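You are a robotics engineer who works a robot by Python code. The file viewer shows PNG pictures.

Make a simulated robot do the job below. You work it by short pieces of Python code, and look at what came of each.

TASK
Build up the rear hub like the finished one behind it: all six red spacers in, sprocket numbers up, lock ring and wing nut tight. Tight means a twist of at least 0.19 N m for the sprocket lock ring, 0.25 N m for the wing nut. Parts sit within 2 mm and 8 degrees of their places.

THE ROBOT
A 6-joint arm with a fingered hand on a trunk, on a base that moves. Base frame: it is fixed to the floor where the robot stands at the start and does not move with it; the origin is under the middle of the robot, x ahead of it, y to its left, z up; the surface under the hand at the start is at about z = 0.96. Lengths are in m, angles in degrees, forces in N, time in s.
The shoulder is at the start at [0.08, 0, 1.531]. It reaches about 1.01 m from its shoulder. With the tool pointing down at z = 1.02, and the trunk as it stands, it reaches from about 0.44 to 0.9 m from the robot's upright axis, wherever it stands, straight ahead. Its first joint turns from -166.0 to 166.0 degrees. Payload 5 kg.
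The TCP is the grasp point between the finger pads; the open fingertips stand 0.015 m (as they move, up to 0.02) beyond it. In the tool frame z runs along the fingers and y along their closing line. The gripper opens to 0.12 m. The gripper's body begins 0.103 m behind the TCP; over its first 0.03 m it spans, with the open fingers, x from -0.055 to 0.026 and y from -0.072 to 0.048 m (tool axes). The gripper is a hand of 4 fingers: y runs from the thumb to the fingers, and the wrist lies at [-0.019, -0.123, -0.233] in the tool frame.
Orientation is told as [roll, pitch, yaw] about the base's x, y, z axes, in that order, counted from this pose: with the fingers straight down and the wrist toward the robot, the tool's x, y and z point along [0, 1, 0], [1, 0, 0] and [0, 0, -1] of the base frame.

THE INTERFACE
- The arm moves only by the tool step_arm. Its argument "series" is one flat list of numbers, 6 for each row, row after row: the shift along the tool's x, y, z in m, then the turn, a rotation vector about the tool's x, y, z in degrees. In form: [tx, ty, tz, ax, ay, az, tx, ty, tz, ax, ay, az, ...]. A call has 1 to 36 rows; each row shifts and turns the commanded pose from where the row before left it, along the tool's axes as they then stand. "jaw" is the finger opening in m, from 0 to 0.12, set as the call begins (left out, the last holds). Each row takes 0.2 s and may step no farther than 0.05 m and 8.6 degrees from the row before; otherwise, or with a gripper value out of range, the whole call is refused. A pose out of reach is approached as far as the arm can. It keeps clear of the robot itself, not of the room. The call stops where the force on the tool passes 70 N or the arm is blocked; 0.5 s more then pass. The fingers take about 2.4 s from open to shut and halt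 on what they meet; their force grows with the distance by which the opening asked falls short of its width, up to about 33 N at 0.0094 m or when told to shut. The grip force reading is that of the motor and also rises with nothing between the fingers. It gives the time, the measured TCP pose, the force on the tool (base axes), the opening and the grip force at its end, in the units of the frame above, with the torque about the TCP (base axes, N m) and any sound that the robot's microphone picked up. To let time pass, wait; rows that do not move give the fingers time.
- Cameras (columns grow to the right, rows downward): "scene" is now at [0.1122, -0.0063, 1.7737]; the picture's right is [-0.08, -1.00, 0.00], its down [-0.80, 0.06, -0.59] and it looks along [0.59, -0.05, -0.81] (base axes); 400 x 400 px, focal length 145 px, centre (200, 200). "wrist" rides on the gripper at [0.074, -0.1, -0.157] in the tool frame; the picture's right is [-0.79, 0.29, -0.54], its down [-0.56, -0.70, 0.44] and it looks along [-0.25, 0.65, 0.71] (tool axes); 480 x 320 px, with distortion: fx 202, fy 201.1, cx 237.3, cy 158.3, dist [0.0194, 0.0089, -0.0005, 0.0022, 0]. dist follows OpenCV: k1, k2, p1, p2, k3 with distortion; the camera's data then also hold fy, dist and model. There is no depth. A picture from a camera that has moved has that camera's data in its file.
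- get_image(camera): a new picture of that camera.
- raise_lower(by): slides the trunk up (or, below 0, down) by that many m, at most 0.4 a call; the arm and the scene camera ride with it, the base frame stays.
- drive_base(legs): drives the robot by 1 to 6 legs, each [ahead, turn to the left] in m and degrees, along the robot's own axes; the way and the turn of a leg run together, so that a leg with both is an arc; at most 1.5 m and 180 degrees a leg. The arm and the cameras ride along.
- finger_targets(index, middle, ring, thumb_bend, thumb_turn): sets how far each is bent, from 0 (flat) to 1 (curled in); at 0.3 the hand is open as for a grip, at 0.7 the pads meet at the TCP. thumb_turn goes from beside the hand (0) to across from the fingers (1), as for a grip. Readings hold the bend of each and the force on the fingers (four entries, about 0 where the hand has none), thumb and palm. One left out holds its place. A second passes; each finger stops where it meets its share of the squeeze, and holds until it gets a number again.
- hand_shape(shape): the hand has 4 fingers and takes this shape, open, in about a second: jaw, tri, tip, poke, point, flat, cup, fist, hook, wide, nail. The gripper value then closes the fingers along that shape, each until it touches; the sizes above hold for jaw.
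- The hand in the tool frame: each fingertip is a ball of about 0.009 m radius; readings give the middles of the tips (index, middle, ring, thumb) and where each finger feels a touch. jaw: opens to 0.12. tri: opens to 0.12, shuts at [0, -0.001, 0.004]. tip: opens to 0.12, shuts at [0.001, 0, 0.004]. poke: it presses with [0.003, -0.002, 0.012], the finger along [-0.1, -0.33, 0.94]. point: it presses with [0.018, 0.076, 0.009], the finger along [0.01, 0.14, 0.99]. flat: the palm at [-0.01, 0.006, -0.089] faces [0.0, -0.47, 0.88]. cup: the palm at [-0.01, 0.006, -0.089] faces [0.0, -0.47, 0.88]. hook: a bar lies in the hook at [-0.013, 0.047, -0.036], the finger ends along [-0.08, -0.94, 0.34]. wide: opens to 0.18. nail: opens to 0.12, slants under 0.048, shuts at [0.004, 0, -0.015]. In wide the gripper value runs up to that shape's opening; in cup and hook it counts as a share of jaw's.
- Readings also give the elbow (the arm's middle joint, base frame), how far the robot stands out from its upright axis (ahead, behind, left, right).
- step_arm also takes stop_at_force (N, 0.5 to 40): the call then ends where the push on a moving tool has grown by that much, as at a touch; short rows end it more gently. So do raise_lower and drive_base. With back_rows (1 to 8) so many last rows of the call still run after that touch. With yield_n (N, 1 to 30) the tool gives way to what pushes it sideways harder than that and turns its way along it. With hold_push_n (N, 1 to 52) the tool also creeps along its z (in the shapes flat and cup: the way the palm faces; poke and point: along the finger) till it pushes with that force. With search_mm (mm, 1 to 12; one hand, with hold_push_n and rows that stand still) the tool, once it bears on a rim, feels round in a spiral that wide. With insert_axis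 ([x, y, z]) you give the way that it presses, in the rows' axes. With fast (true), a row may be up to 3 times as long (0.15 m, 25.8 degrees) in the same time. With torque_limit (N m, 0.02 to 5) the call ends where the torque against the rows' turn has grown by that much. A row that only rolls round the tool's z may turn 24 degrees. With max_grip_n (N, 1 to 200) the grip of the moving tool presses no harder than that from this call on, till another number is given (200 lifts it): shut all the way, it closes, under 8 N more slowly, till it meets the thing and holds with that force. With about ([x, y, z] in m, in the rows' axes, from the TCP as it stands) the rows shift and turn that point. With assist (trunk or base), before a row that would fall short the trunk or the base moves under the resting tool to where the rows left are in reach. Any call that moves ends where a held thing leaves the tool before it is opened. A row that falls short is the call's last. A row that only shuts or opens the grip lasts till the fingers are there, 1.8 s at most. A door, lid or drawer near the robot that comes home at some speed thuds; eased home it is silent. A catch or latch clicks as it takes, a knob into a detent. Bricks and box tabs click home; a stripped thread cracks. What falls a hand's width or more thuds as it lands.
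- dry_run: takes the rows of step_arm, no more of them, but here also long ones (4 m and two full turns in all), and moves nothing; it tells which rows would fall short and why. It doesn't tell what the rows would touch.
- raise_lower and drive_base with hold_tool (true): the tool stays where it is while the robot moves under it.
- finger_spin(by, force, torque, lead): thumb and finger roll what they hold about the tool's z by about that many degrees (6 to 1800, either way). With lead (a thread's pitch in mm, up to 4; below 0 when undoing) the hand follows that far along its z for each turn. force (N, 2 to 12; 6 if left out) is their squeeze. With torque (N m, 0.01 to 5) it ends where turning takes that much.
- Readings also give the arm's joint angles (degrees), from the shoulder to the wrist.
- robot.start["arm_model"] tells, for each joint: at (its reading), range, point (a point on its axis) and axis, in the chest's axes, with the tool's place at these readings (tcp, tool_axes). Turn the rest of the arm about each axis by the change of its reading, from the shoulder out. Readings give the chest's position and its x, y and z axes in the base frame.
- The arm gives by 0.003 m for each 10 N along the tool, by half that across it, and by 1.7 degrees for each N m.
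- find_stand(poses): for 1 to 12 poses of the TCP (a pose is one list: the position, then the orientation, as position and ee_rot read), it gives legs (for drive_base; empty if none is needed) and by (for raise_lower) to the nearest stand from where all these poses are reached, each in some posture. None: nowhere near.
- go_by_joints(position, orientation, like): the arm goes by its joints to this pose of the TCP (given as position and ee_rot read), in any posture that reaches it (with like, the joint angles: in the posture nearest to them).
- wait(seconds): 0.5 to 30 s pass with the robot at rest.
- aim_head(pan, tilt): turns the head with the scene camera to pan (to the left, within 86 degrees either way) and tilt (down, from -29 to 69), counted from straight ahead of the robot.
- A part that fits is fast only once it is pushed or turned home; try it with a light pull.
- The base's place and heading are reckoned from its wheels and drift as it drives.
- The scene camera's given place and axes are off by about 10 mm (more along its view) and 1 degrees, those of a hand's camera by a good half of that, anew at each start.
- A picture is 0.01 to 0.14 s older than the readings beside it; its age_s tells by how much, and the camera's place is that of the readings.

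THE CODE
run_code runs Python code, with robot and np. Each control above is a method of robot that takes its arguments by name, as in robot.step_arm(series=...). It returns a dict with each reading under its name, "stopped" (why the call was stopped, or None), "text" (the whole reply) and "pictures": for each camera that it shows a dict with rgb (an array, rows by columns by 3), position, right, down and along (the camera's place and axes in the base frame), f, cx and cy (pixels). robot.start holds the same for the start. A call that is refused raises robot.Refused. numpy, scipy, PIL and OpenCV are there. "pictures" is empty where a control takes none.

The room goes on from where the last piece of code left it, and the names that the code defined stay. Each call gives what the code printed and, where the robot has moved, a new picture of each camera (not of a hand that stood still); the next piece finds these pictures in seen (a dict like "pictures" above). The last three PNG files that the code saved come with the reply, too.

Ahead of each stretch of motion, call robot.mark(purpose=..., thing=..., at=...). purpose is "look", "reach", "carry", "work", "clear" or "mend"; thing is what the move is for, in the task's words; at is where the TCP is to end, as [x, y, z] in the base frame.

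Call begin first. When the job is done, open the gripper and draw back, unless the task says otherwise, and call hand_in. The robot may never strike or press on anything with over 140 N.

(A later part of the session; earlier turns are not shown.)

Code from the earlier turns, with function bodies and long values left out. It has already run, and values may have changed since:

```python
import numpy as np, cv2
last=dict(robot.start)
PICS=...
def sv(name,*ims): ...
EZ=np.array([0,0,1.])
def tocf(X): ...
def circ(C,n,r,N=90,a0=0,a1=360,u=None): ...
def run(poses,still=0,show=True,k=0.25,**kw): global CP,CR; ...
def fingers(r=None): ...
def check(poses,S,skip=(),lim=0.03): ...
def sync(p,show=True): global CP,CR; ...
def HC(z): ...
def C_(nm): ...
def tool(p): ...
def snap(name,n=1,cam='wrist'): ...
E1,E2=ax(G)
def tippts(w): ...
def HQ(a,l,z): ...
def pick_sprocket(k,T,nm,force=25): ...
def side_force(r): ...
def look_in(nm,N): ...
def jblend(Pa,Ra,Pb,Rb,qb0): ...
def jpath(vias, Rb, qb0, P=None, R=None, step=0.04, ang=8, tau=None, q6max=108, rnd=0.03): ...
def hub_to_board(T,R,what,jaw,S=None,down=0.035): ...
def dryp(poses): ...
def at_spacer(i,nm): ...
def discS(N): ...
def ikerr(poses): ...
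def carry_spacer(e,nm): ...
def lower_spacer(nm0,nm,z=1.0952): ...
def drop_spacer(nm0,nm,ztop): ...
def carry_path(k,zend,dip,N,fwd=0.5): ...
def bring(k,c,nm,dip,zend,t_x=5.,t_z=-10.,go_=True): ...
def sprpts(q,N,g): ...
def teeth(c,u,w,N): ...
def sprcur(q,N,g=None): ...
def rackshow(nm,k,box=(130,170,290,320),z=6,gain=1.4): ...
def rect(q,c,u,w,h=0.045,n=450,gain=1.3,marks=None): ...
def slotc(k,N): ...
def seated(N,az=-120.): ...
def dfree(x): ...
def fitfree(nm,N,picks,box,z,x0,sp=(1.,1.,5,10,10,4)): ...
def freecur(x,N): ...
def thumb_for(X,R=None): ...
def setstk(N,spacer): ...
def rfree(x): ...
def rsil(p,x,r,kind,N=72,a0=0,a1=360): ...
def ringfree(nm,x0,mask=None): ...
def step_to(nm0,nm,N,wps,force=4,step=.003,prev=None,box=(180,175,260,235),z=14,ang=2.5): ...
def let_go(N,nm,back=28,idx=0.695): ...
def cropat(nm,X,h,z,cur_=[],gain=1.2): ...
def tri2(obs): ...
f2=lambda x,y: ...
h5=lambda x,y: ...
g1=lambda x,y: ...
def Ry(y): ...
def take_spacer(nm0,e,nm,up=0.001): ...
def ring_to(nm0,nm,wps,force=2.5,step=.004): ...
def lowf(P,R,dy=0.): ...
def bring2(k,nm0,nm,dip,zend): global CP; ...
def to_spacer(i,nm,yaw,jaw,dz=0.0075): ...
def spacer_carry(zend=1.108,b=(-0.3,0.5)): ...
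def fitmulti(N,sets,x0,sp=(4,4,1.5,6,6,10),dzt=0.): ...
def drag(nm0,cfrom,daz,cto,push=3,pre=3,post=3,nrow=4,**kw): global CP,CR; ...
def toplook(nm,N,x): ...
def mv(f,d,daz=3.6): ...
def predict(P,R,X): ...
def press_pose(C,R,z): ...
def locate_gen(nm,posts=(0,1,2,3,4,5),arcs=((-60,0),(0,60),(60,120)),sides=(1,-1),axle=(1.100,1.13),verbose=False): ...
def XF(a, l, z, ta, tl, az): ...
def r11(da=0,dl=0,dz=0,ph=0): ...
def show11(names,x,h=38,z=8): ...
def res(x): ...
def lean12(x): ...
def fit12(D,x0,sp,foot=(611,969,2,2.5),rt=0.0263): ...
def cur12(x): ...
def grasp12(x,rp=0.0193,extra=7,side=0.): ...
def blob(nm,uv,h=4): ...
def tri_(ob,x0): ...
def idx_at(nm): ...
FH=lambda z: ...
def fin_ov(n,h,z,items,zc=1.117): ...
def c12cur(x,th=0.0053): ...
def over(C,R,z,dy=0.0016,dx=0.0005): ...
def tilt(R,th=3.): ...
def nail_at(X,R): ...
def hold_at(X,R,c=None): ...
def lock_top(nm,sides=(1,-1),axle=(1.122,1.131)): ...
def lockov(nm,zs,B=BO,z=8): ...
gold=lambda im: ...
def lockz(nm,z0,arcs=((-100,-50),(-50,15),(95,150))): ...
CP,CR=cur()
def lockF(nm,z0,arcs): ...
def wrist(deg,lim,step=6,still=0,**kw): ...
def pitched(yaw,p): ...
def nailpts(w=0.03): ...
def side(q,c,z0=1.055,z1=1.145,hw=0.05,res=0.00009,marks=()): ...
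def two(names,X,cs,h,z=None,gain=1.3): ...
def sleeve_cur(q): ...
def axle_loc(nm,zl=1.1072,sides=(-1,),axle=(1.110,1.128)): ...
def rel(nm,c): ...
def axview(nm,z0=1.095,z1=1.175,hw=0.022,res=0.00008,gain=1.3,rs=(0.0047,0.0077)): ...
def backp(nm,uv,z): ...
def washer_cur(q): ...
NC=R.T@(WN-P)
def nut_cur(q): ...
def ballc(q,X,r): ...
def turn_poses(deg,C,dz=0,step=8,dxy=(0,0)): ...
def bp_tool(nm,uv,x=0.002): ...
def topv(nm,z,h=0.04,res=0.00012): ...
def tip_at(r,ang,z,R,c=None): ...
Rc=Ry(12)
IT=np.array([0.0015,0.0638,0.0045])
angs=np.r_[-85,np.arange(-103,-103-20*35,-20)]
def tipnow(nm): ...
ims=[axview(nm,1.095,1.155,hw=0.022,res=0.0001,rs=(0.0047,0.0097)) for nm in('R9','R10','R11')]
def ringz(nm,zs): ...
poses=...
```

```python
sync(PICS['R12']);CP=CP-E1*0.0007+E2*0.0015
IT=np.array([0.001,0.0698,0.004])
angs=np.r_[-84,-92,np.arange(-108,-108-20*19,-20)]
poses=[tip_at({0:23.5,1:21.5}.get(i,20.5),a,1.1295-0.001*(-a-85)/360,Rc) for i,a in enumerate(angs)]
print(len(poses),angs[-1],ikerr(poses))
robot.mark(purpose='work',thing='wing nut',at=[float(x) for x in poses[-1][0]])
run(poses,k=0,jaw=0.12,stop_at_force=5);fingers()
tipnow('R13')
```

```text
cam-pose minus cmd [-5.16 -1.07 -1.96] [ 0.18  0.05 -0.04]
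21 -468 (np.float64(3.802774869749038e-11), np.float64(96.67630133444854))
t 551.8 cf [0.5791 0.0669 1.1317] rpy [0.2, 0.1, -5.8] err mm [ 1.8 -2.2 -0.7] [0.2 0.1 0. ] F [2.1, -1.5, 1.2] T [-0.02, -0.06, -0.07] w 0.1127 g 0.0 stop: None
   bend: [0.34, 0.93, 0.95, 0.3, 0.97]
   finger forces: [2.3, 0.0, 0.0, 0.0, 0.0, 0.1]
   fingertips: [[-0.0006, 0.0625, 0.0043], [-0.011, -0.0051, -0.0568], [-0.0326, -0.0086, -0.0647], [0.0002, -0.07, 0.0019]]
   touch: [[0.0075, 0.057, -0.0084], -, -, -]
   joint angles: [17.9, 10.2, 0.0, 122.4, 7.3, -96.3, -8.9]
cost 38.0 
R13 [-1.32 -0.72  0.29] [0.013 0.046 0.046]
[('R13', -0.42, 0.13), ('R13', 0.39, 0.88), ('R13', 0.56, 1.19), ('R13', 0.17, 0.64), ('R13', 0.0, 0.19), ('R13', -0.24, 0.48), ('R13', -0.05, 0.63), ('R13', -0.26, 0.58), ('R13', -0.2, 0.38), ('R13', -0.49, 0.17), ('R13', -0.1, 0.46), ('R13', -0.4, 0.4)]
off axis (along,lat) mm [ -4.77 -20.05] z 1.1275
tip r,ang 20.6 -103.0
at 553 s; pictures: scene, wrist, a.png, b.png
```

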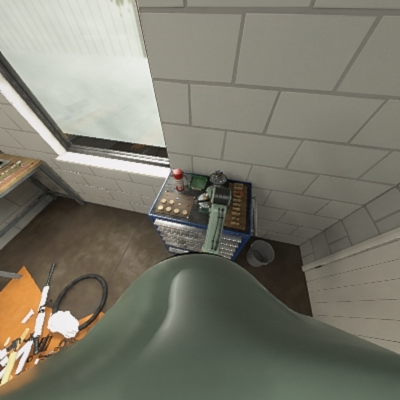

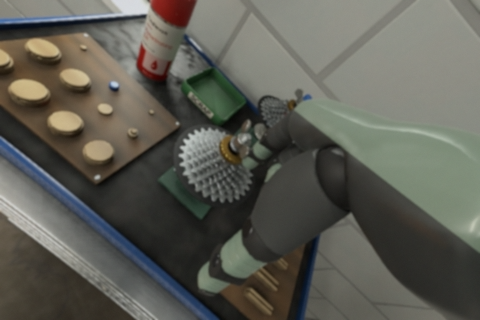

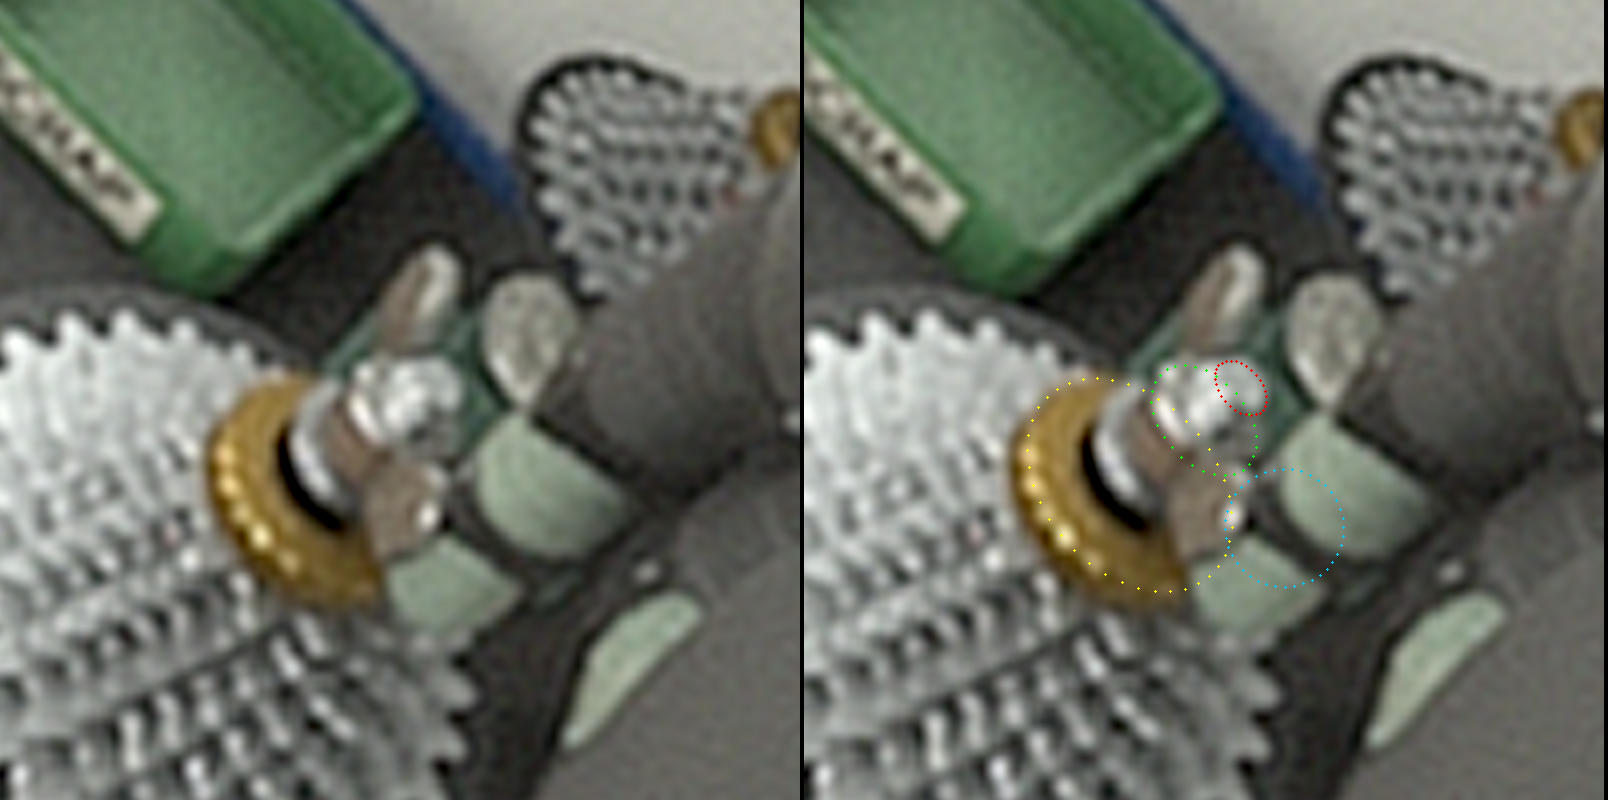

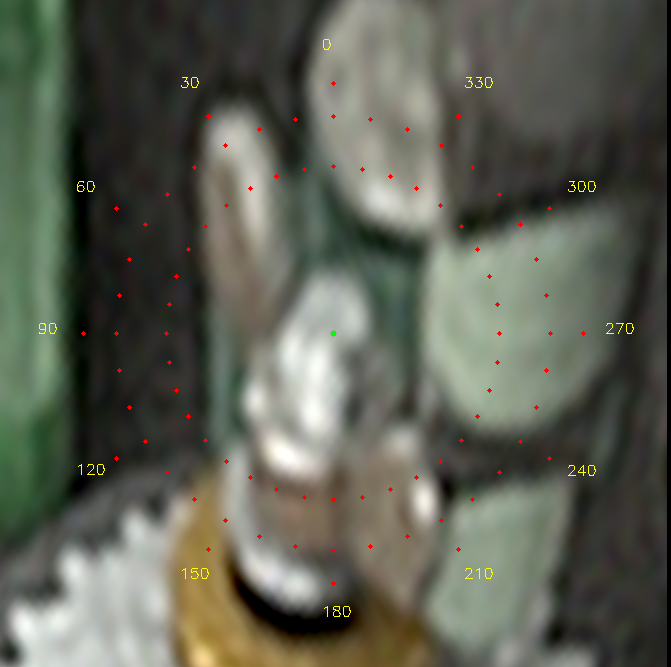

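```python
ims=[axview(nm,1.095,1.155,hw=0.022,res=0.0001,rs=(0.0047,0.0097)) for nm in('R10','R11','R12','R13')]
sv('a.png',*ims)
sv('b.png',np.vstack([ringz('R12',(1.133,1.131,1.129,1.1275)),ringz('R13',(1.131,1.129,1.1275,1.126))]))
print(last['text'])
```

```text
right in view = [-0.09 -1.  ] toward camera = [-1.    0.09]
right in view = [-0.31 -0.95] toward camera = [-0.95  0.31]
right in view = [-0.06 -1.  ] toward camera = [-1.    0.06]
right in view = [-0.1 -1. ] toward camera = [-1.   0.1]
clock: 551.8
position: [0.5718, -0.1133, 1.1317]
ee_rot: [0.2, 0.1, -5.8]
ft_force: [2.1, -1.5, 1.2]
ft_torque: [-0.02, -0.06, -0.07]
width: 0.1127
gripper_force: 0.0
shape: nail
bend: [0.34, 0.93, 0.95, 0.3, 0.97]
finger forces: [2.3, 0.0, 0.0, 0.0, 0.0, 0.1]
fingertips: [[-0.0006, 0.0625, 0.0043], [-0.011, -0.0051, -0.0568], [-0.0326, -0.0086, -0.0647], [0.0002, -0.07, 0.0019]]
touch: [[0.0075, 0.057, -0.0084], -, -, -]
joint angles: [17.9, 10.2, 0.0, 122.4, 7.3, -96.3, -8.9]
elbow: [0.1848, -0.0348, 1.1641]
joints allow a turn about the tool's z of: [70.0, -60.0]
trunk travel left (down, up): [-0.837, 0.003]
robot x, y, heading: [0.0015, -0.0032, 0.1]
stands out: [0.645, 0.296, 0.338, 0.338]
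chest position: [0.0003, -0.0003, 1.5581]
chest axes: [[1.0, -0.0002, -0.0001], [0.0002, 1.0, 0.0002], [0.0001, -0.0002, 1.0]]
head pan, tilt: [-4.4, 53.8]
at 553 s; pictures: a.png, b.png
```

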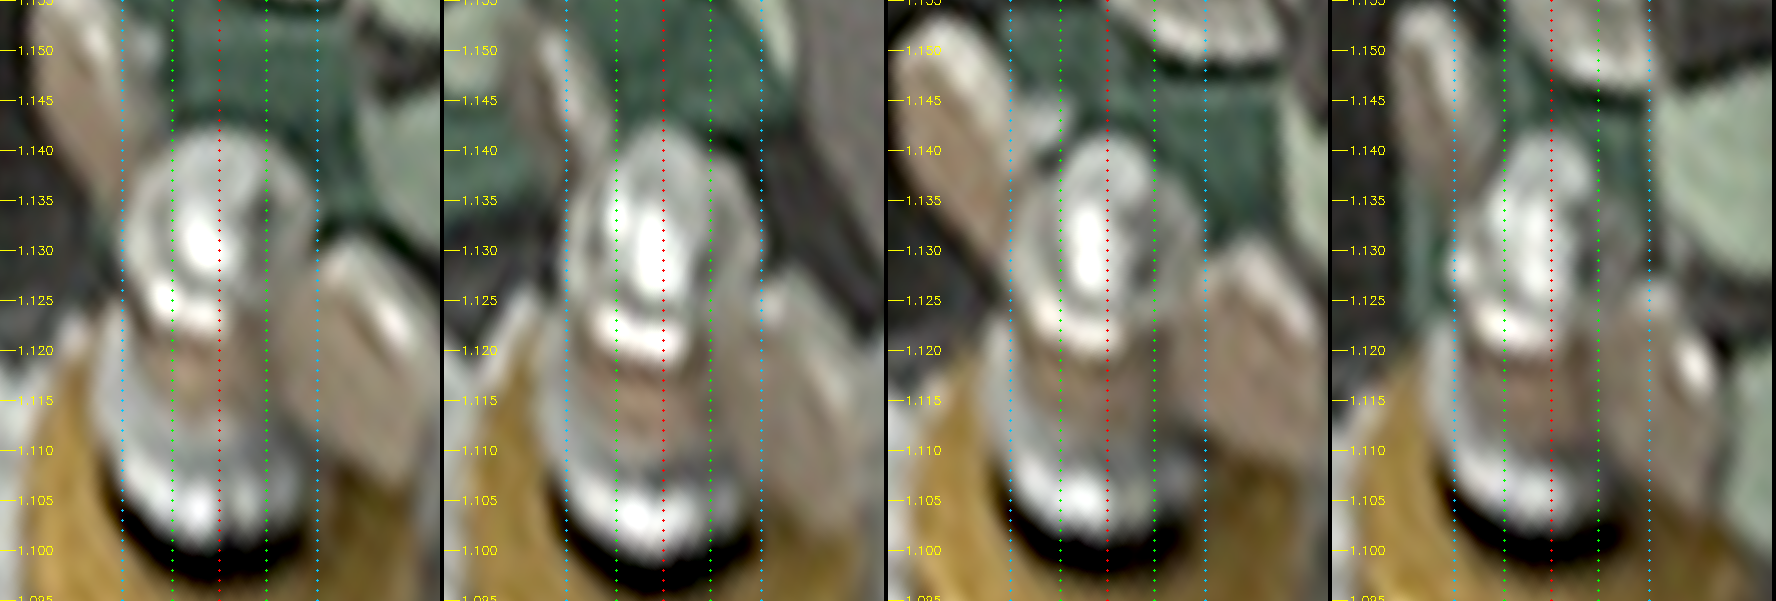

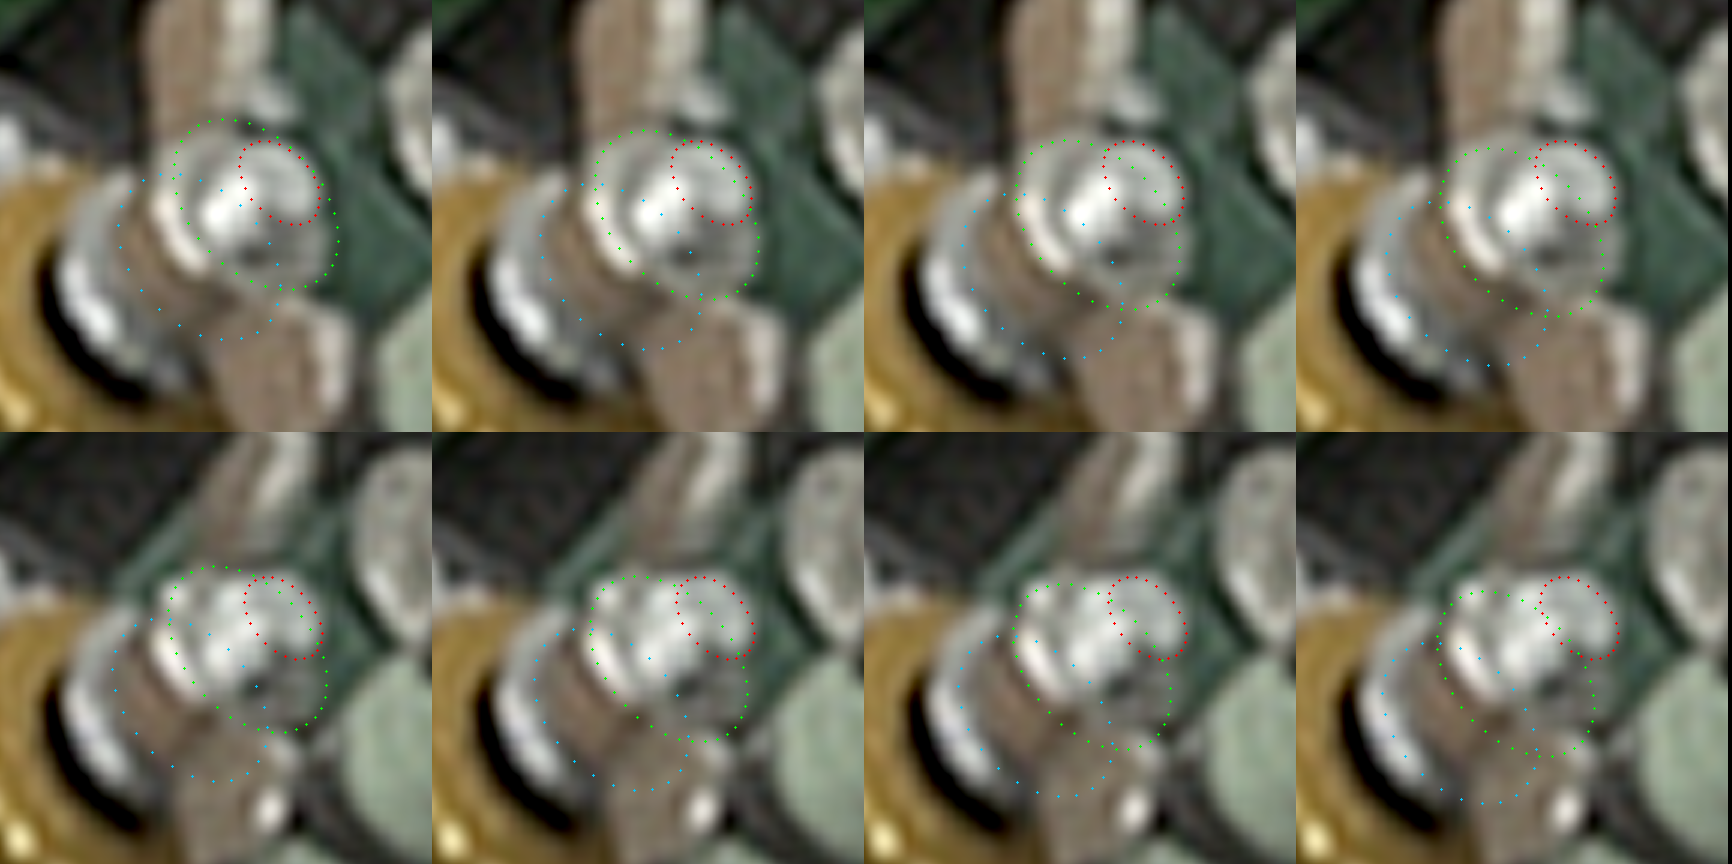

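```python
IT=np.array([0.001,0.068,0.004])
angs=np.arange(-128,-128-20*36,-20)
poses=[tip_at(20.5,a,1.1286,Rc) for i,a in enumerate(angs)]
print(len(poses),angs[-1],ikerr(poses))
robot.mark(purpose='work',thing='wing nut',at=[float(x) for x in poses[-1][0]])
CPb=CP.copy()
run(poses,k=0,stop_at_force=4.5);fingers()
tipnow('R14')
```

```text
36 -828 (np.float64(5.364390758483307e-13), np.float64(96.5445906094026))
t 562.2 cf [0.6011 0.104  1.1321] rpy [0.1, 0.2, -5.1] err mm [32.3 26.5 -0.5] [0.1 0.2 0.7] F [-2.6, 1.9, -0.7] T [0.01, 0.01, 0.13] w 0.1072 g 0.1 stop: stopped in row 30: the force on the tool changed by as much as was asked; the commanded pose now lies on the row's line, as far along as the tool got
   bend: [0.36, 0.93, 0.95, 0.33, 0.97]
   finger forces: [2.5, 0.1, 0.0, 0.0, 0.1, 0.0]
   fingertips: [[0.0006, 0.0587, 0.0047], [-0.011, -0.0051, -0.0568], [-0.0326, -0.0086, -0.0647], [0.0002, -0.07, 0.0019]]
   touch: [[-0.0072, 0.0617, 0.0059], -, -, -]
   joint angles: [13.1, 13.2, 0.0, 118.2, 4.9, -94.9, -6.0]
cost 36.6 
R14 [-0.44  0.69 -0.5 ] [0.029 0.018 0.023]
[('R14', -0.29, 0.89), ('R14', 0.34, 0.88), ('R14', 0.23, 1.04), ('R14', 0.31, 0.52), ('R14', -0.01, 0.17), ('R14', 0.09, 0.35), ('R14', -0.11, 0.61), ('R14', -0.31, 0.55), ('R14', -0.3, 0.36), ('R14', -0.4, 0.46), ('R14', -0.1, 0.39), ('R14', -0.26, 0.51)]
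off axis (along,lat) mm [14.36 17.18] z 1.1275
tip r,ang 22.4 50.0
at 563 s; pictures: scene, wrist, a.png, b.png
```

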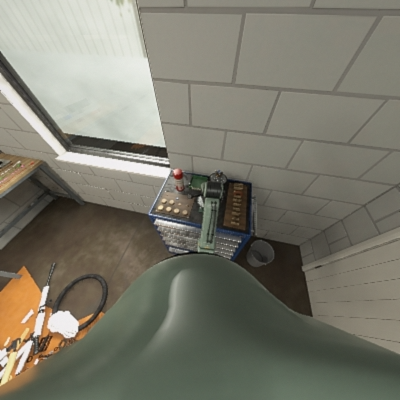

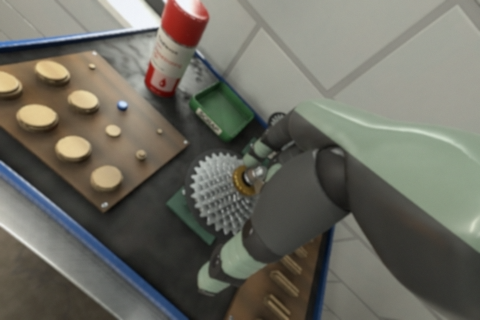

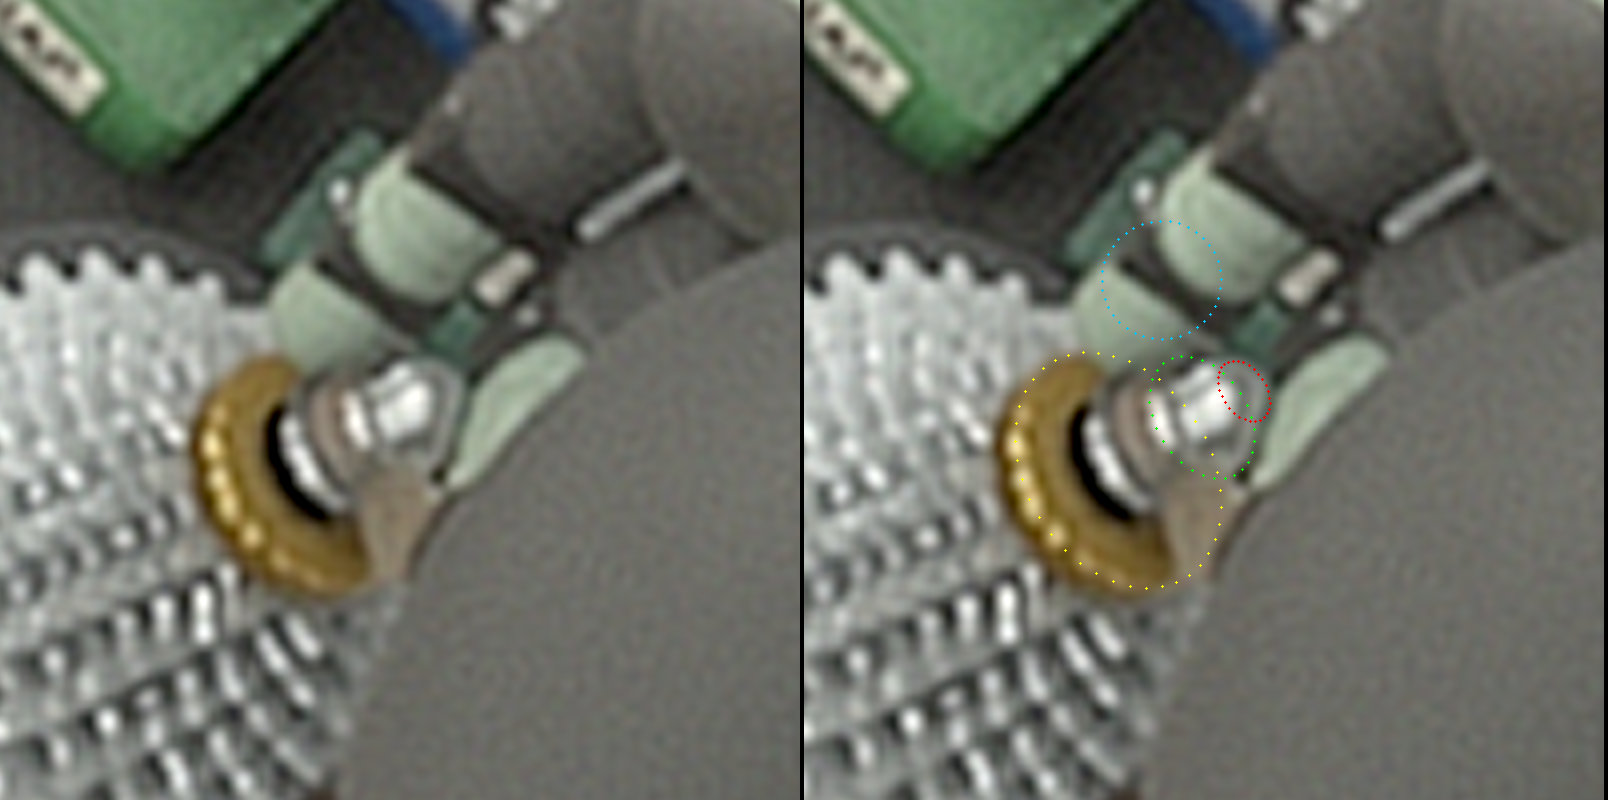

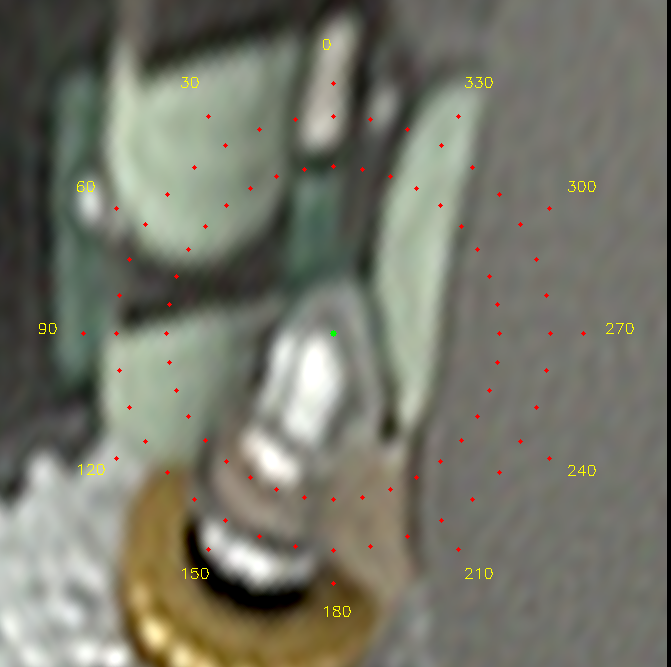

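```python
sv('c.png',*[axview(nm,1.095,1.155,hw=0.022,res=0.0001,rs=(0.0047,0.0097)) for nm in('R11','R13','R14')])
sync(PICS['R14'])
IT=np.array([0.001,0.065,0.004])
angs=np.arange(38,-63,-12.5)
poses=[tip_at(21,a,1.1282,Rc) for i,a in enumerate(angs)]
print(len(poses),angs[-1],ikerr(poses))
robot.mark(purpose='work',thing='wing nut',at=[float(x) for x in poses[-1][0]])
run(poses,k=0,stop_at_force=4);fingers()
def tau_axle(nm):
    P,R=tool(C_(nm));F=np.array(last['ft_force']);T=np.array(last['ft_torque']);return (T+np.cross(P-HC(P[2]),F))[2]
tipnow('R15');print('tau',tau_axle('R15'))
```

```text
right in view = [-0.31 -0.95] toward camera = [-0.95  0.31]
right in view = [-0.1 -1. ] toward camera = [-1.   0.1]
right in view = [-0.31 -0.95] toward camera = [-0.95  0.31]
cam-pose minus cmd [-1.67  1.16 -0.23] [-0.01  0.11 -0.02]
9 -62.0 (np.float64(3.539845818675705e-11), np.float64(95.15479165166846))
t 565.0 cf [0.6065 0.1038 1.1319] rpy [0.1, 0.2, -5.7] err mm [18.7 29.  -0.3] [0.1 0.2 0.1] F [-0.8, 2.5, -0.3] T [0.04, 0.0, 0.15] w 0.1061 g 0.0 stop: stopped in row 3: the force on the tool changed by as much as was asked; the commanded pose now lies on the row's line, as far along as the tool got
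   bend: [0.38, 0.93, 0.95, 0.33, 0.97]
   finger forces: [2.6, 0.1, 0.0, 0.0, 0.0, 0.0]
   fingertips: [[0.0002, 0.0562, 0.0055], [-0.011, -0.0051, -0.0568], [-0.0326, -0.0086, -0.0647], [0.0002, -0.07, 0.0019]]
   touch: [[-0.007, 0.0557, 0.0062], -, -, -]
   joint angles: [13.3, 13.8, 0.0, 117.3, 4.8, -94.5, -5.6]
cost 34.7 
R15 [-1.29  0.02 -1.01] [ 0.04   0.044 -0.04 ]
[('R15', -0.35, 0.64), ('R15', 0.11, 0.96), ('R15', 0.29, 0.97), ('R15', 0.26, 0.18), ('R15', 0.06, 0.16), ('R15', 0.2, 0.43), ('R15', -0.15, 0.58), ('R15', -0.29, 0.53), ('R15', -0.28, 0.39), ('R15', -0.48, 0.24), ('R15', -0.1, 0.35), ('R15', -0.4, 0.6)]
off axis (along,lat) mm [18.14 14.55] z 1.1276
tip r,ang 23.3 39.0
tau 0.0534949308451812
at 566 s; pictures: scene, wrist, c.png, a.png, b.png
```

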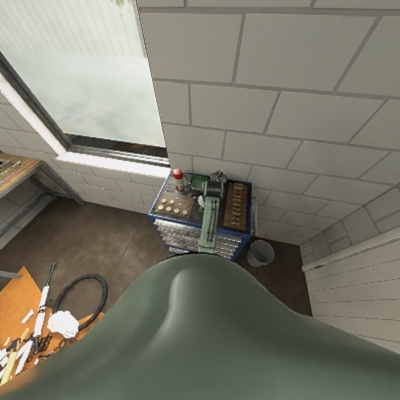

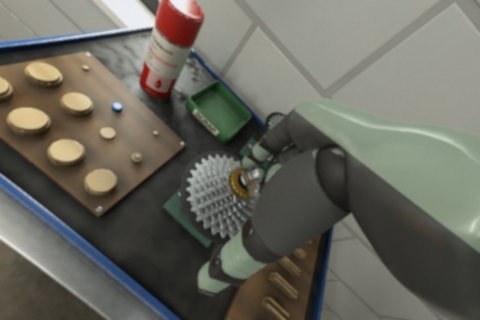

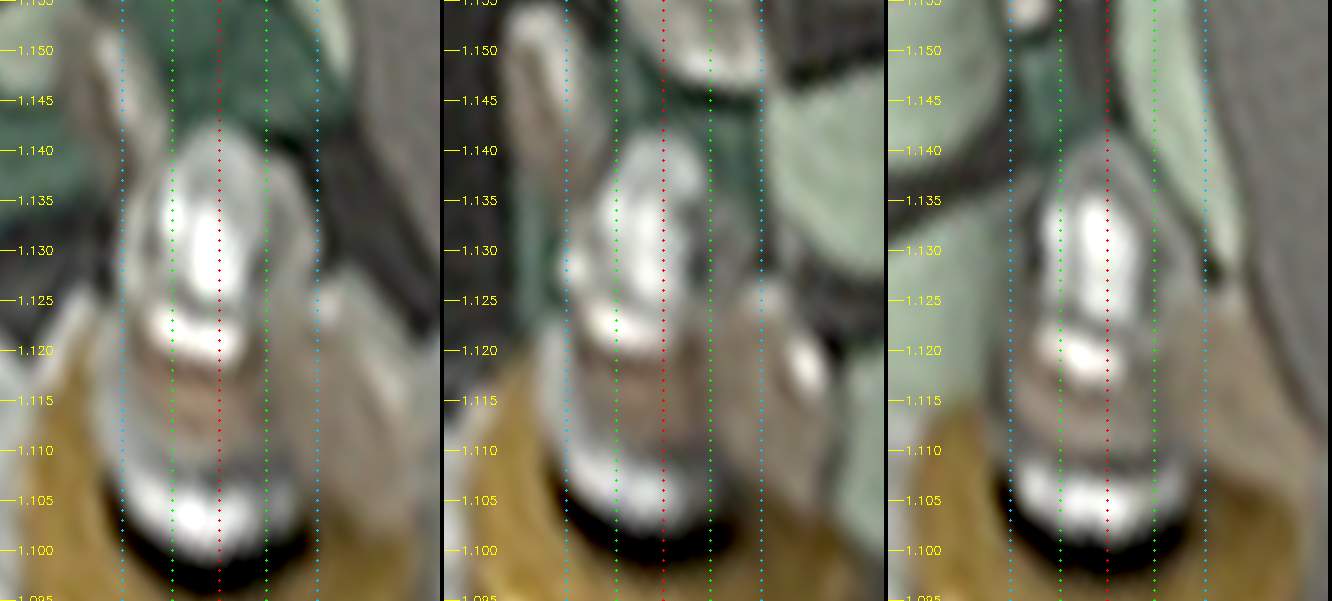

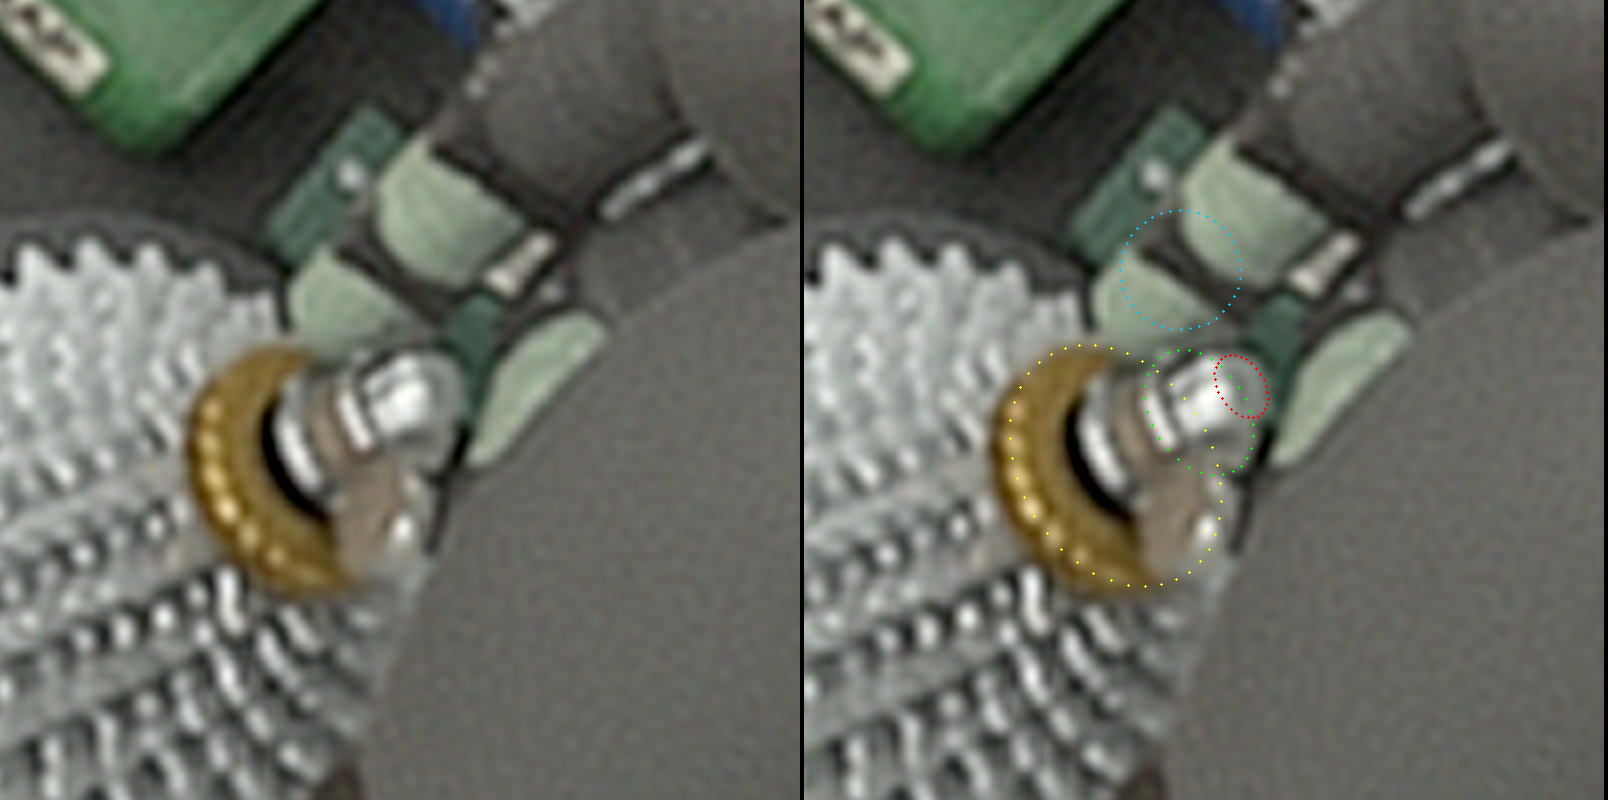

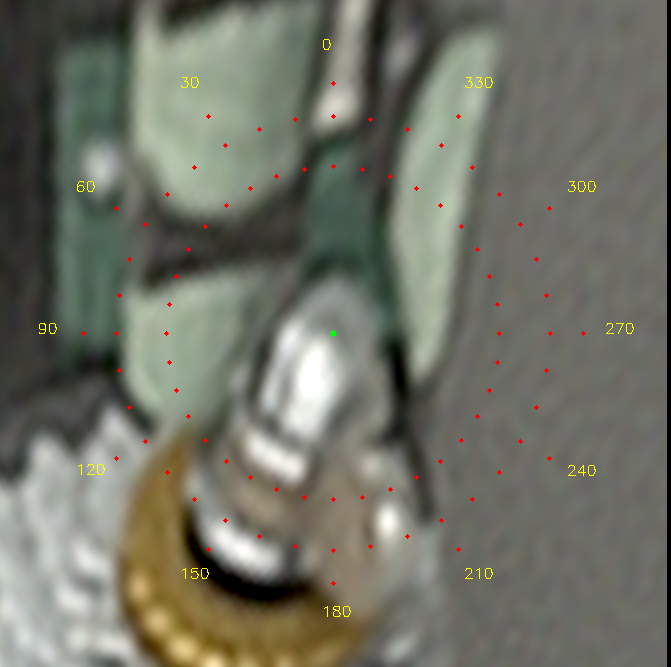

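```python
sync(PICS['R15'])
NG=np.array([0.0033,0.0,0.0])
Yg=78
N=11;poses=[];
for i in range(N):
    f=(i+1)/N;s=f*f*(3-2*f)*.3+f*.7;t=0.2*(i+1)
    w=max(0.034,0.12-0.05*max(0,t-0.1));yi=min(0.057,w/2+0.009)
    Rr=Ry(12+(Yg-12)*s);r=16+(26-16)*min(1,f*3.5);a=53+(Yg-53)*min(1,f*1.6)
    X=HQ(r*np.cos(np.radians(a)),r*np.sin(np.radians(a)),0)
    P=X-Rr@np.array([0.0033*f,yi,0]);P[2]=1.1322-0.008*max(0,(f-0.6)/0.4)
    poses.append((P,Rr))
    th=P+Rr@np.array([0,-w/2-0.009,0]);o=(th-HC(th[2]))@np.c_[E1,E2]*1000
    print(i,tocf(P),round(w,3),'thumb r,ang',np.hypot(*o).round(0),np.degrees(np.arctan2(o[1],o[0])).round(0))
print(ikerr(poses));check(poses,tippts(0.08),skip=('hub','stack'),lim=0.06)
print(ikerr([(np.r_[(HC(0)-Ry(y)@NG)[:2],1.113],Ry(y)) for y in range(Yg,-62,-10)]))
```

```text
cam-pose minus cmd [-0.92 -0.24  0.08] [ 0.13  0.09 -0.07]
0 [0.6069 0.1027 1.1322] 0.115 thumb r,ang 109.0 -170.0
1 [0.6094 0.1007 1.1322] 0.105 thumb r,ang 102.0 -165.0
2 [0.6128 0.0987 1.1322] 0.095 thumb r,ang 93.0 -160.0
3 [0.6192 0.097  1.1322] 0.085 thumb r,ang 82.0 -154.0
4 [0.6255 0.0959 1.1322] 0.075 thumb r,ang 71.0 -148.0
5 [0.6315 0.0961 1.1322] 0.065 thumb r,ang 60.0 -141.0
6 [0.6372 0.0975 1.1315] 0.055 thumb r,ang 50.0 -134.0
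7 [0.6435 0.0998 1.1297] 0.045 thumb r,ang 38.0 -125.0
8 [0.6488 0.1031 1.1278] 0.035 thumb r,ang 27.0 -116.0
9 [0.6517 0.1029 1.126 ] 0.034 thumb r,ang 26.0 -105.0
10 [0.6541 0.1026 1.1242] 0.034 thumb r,ang 26.0 -95.0
(np.float64(1.5799974823811294e-12), np.float64(107.15000146591763))
rows 11 near: {} ik err 0.0 q end [  22.   33.    0.   84.   39. -107.  -68.] max dq [2. 2. 0. 4. 4. 2. 6.]
(np.float64(1.1626824810395442e-11), np.float64(105.93364386073696))
at 566 s; pictures: none, as the robot has not moved
```

```python
robot.mark(purpose='reach',thing='wing nut',at=[float(x) for x in np.r_[poses[-1][0][:2],1.113]])
run(poses,k=0,jaw=0.034);fingers()
snap('R16');axle_loc('R16',sides=());o,z=rel('R16',np.array([0.0033,0,-0.005]))
q=C_('R16');P,R=tool(q)
sv('a.png',cropat('R16',HC(1.125),50,8,[]),cropat('R16',HC(1.125),50,8,[circ(HC(1.137),EZ,.0047,30),circ(HC(1.1275),EZ,.0097,30),circ(HC(1.1165),EZ,.0125,30),circ(HC(1.107),EZ,.0196,40)]))
sv('b.png',topv('R16',1.135),axview('R16',1.085,1.155,hw=0.03,res=0.000105,rs=(0.0047,0.0097)))
```

```text
t 569.2 cf [0.6565 0.1014 1.1257] rpy [-0.4, 0.1, 59.7] err mm [ 1.9 -1.9  1.5] [-0.3 -0.3 -0.5] F [1.0, -0.3, 0.8] T [0.02, 0.02, 0.02] w 0.0378 g 1.1 stop: None
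   bend: [0.7, 0.93, 0.95, 0.48, 1.0]
   finger forces: [0.0, 0.1, 0.1, 0.1, 0.0, 0.0]
   fingertips: [[0.0028, 0.0271, -0.0152], [-0.0112, -0.0047, -0.0556], [-0.0329, -0.0081, -0.0656], [0.0027, -0.0295, -0.017]]
   joint angles: [22.5, 32.8, 0.0, 84.7, 38.4, -107.0, -67.3]
cost 26.7 
R16 [ 1.3  -1.05  0.32] [-0.106 -0.058 -0.011]
[('R16', -0.4, 0.98), ('R16', 0.0, 0.86), ('R16', 0.2, 0.56), ('R16', 0.15, 0.18), ('R16', -0.05, 0.17), ('R16', -0.1, 0.36), ('R16', -0.2, 0.42), ('R16', -0.3, 0.18), ('R16', -0.15, 0.23), ('R16', -0.2, 0.23), ('R16', -0.3, 0.2), ('R16', -0.2, 0.17)]
off axis (along,lat) mm [ 4.18 -1.78] z 1.1296
right in view = [ 0.68 -0.74] toward camera = [-0.74 -0.68]
at 569 s; pictures: scene, wrist, a.png, b.png
```

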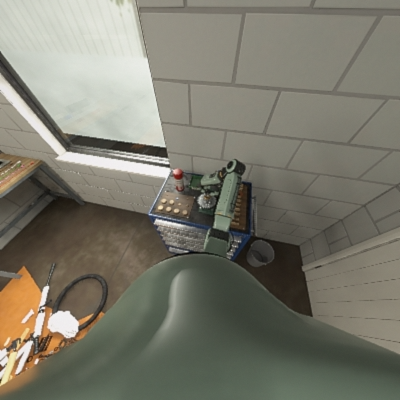

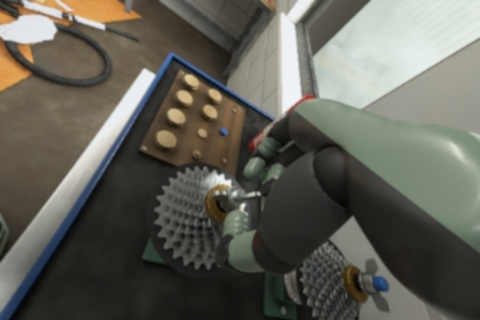

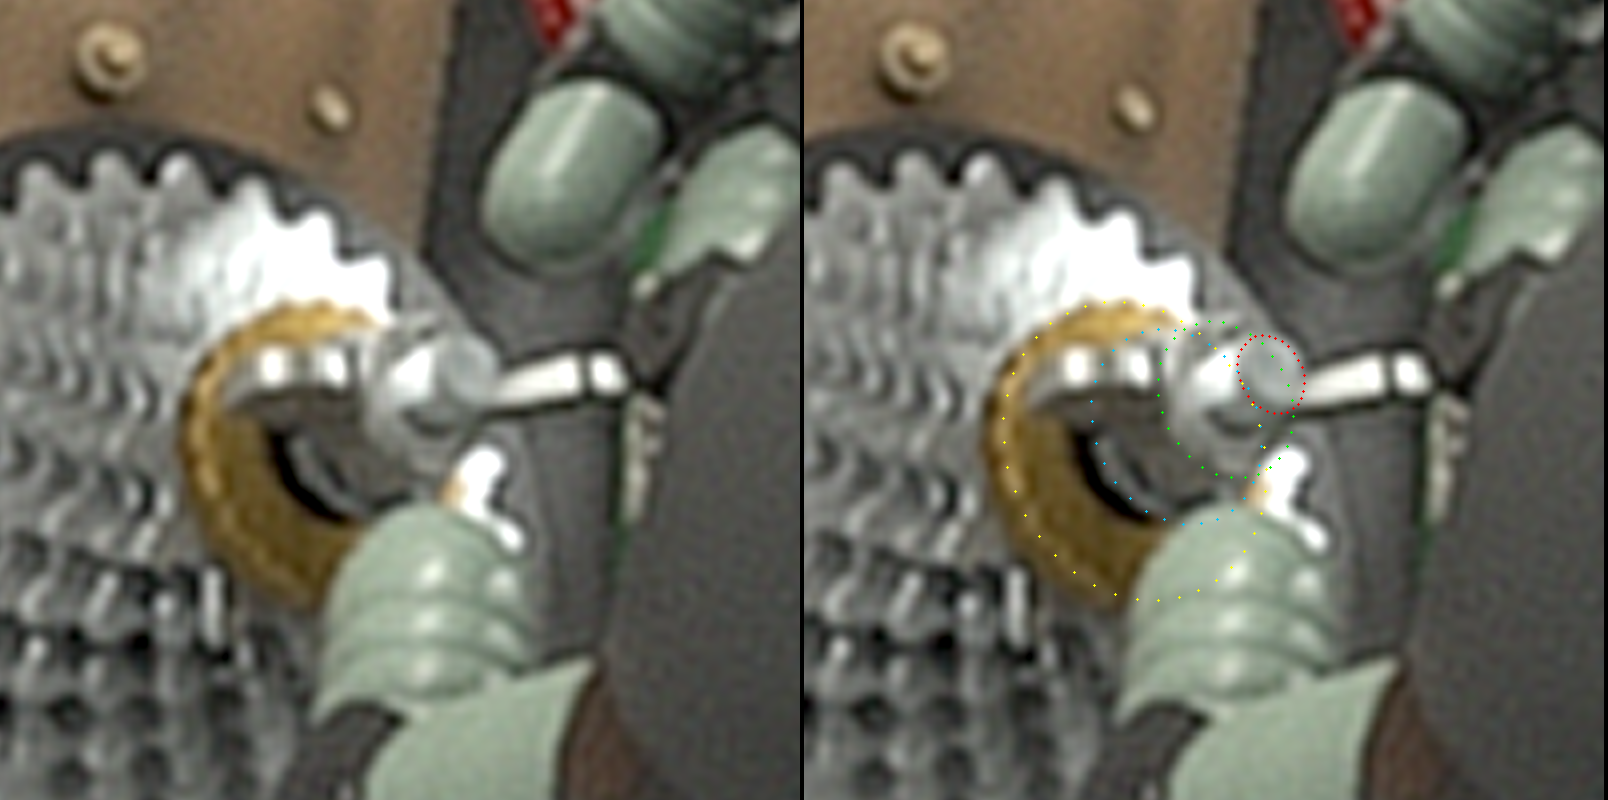

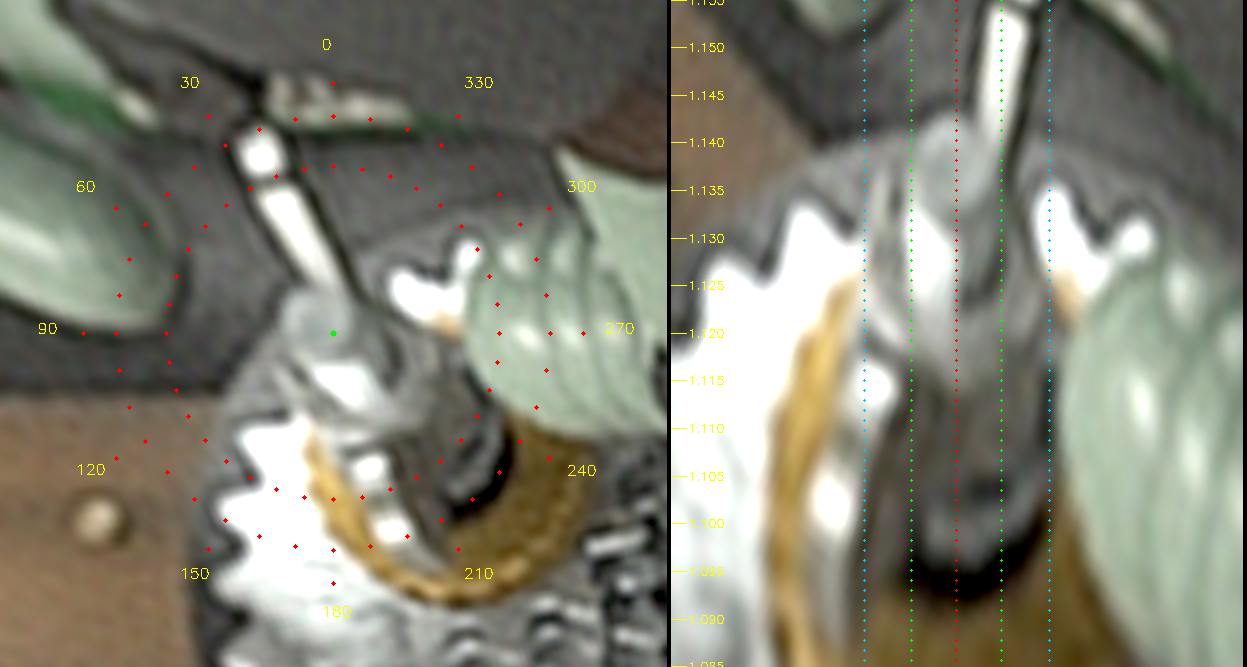

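```python
sync(PICS['R16'])
Rg=Ry(Yg);NG=np.array([0.0033,0,-0.005])
poses=[hold_at(HQ(a,l,z),Rg,NG) for a,l,z in((2.0,-0.6,1.1268),(0.6,0.2,1.1238),(0.4,0.2,1.1212),(0.4,0.2,1.1194),(0.4,0.2,1.1182))]
run(poses,k=0,jaw=0.030,stop_at_force=2.5);fingers()
snap('R17');axle_loc('R17',sides=());o,z=rel('R17',NG)
q=C_('R17');P,R=tool(q)
sv('a.png',cropat('R17',HC(1.125),50,8,[]),cropat('R17',HC(1.125),50,8,[circ(HC(1.137),EZ,.0047,30),circ(HC(1.1275),EZ,.0097,30),circ(P+R@NC,EZ,.0097,30),circ(HC(1.107),EZ,.0196,40)]))
```

```text
cam-pose minus cmd [ 3.45 -3.03  0.42] [-0.39 -0.36 -0.52]
t 570.5 cf [0.651  0.1033 1.1134] rpy [0.0, 0.3, 60.2] err mm [-3.2  1.5  0.2] [-0.3  0.1  0. ] F [-0.4, 0.4, -0.3] T [-0.01, -0.02, 0.02] w 0.0297 g 0.0 stop: None
   bend: [0.71, 0.93, 0.95, 0.48, 1.0]
   finger forces: [0.0, 0.0, 0.1, 0.0, 0.0, 0.0]
   fingertips: [[0.0039, 0.024, -0.0139], [-0.0116, -0.0036, -0.0564], [-0.0327, -0.0079, -0.0658], [0.0029, -0.0245, -0.0159]]
   joint angles: [22.3, 32.0, 0.0, 84.2, 38.2, -106.5, -68.1]
cost 37.1 
R17 [ 0.28 -1.43 -0.49] [-0.163  0.032  0.024]
[('R17', -0.57, 0.53), ('R17', -0.06, 1.0), ('R17', 0.38, 1.04), ('R17', 0.24, 0.3), ('R17', -0.09, 0.41), ('R17', -0.5, 0.51), ('R17', -0.2, 0.3), ('R17', -0.38, 0.13), ('R17', -0.29, 0.18), ('R17', -0.3, 0.33), ('R17', -0.19, 0.18), ('R17', -0.28, 0.39)]
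off axis (along,lat) mm [-0.81  0.04] z 1.1188
at 571 s; pictures: scene, wrist, a.png
```

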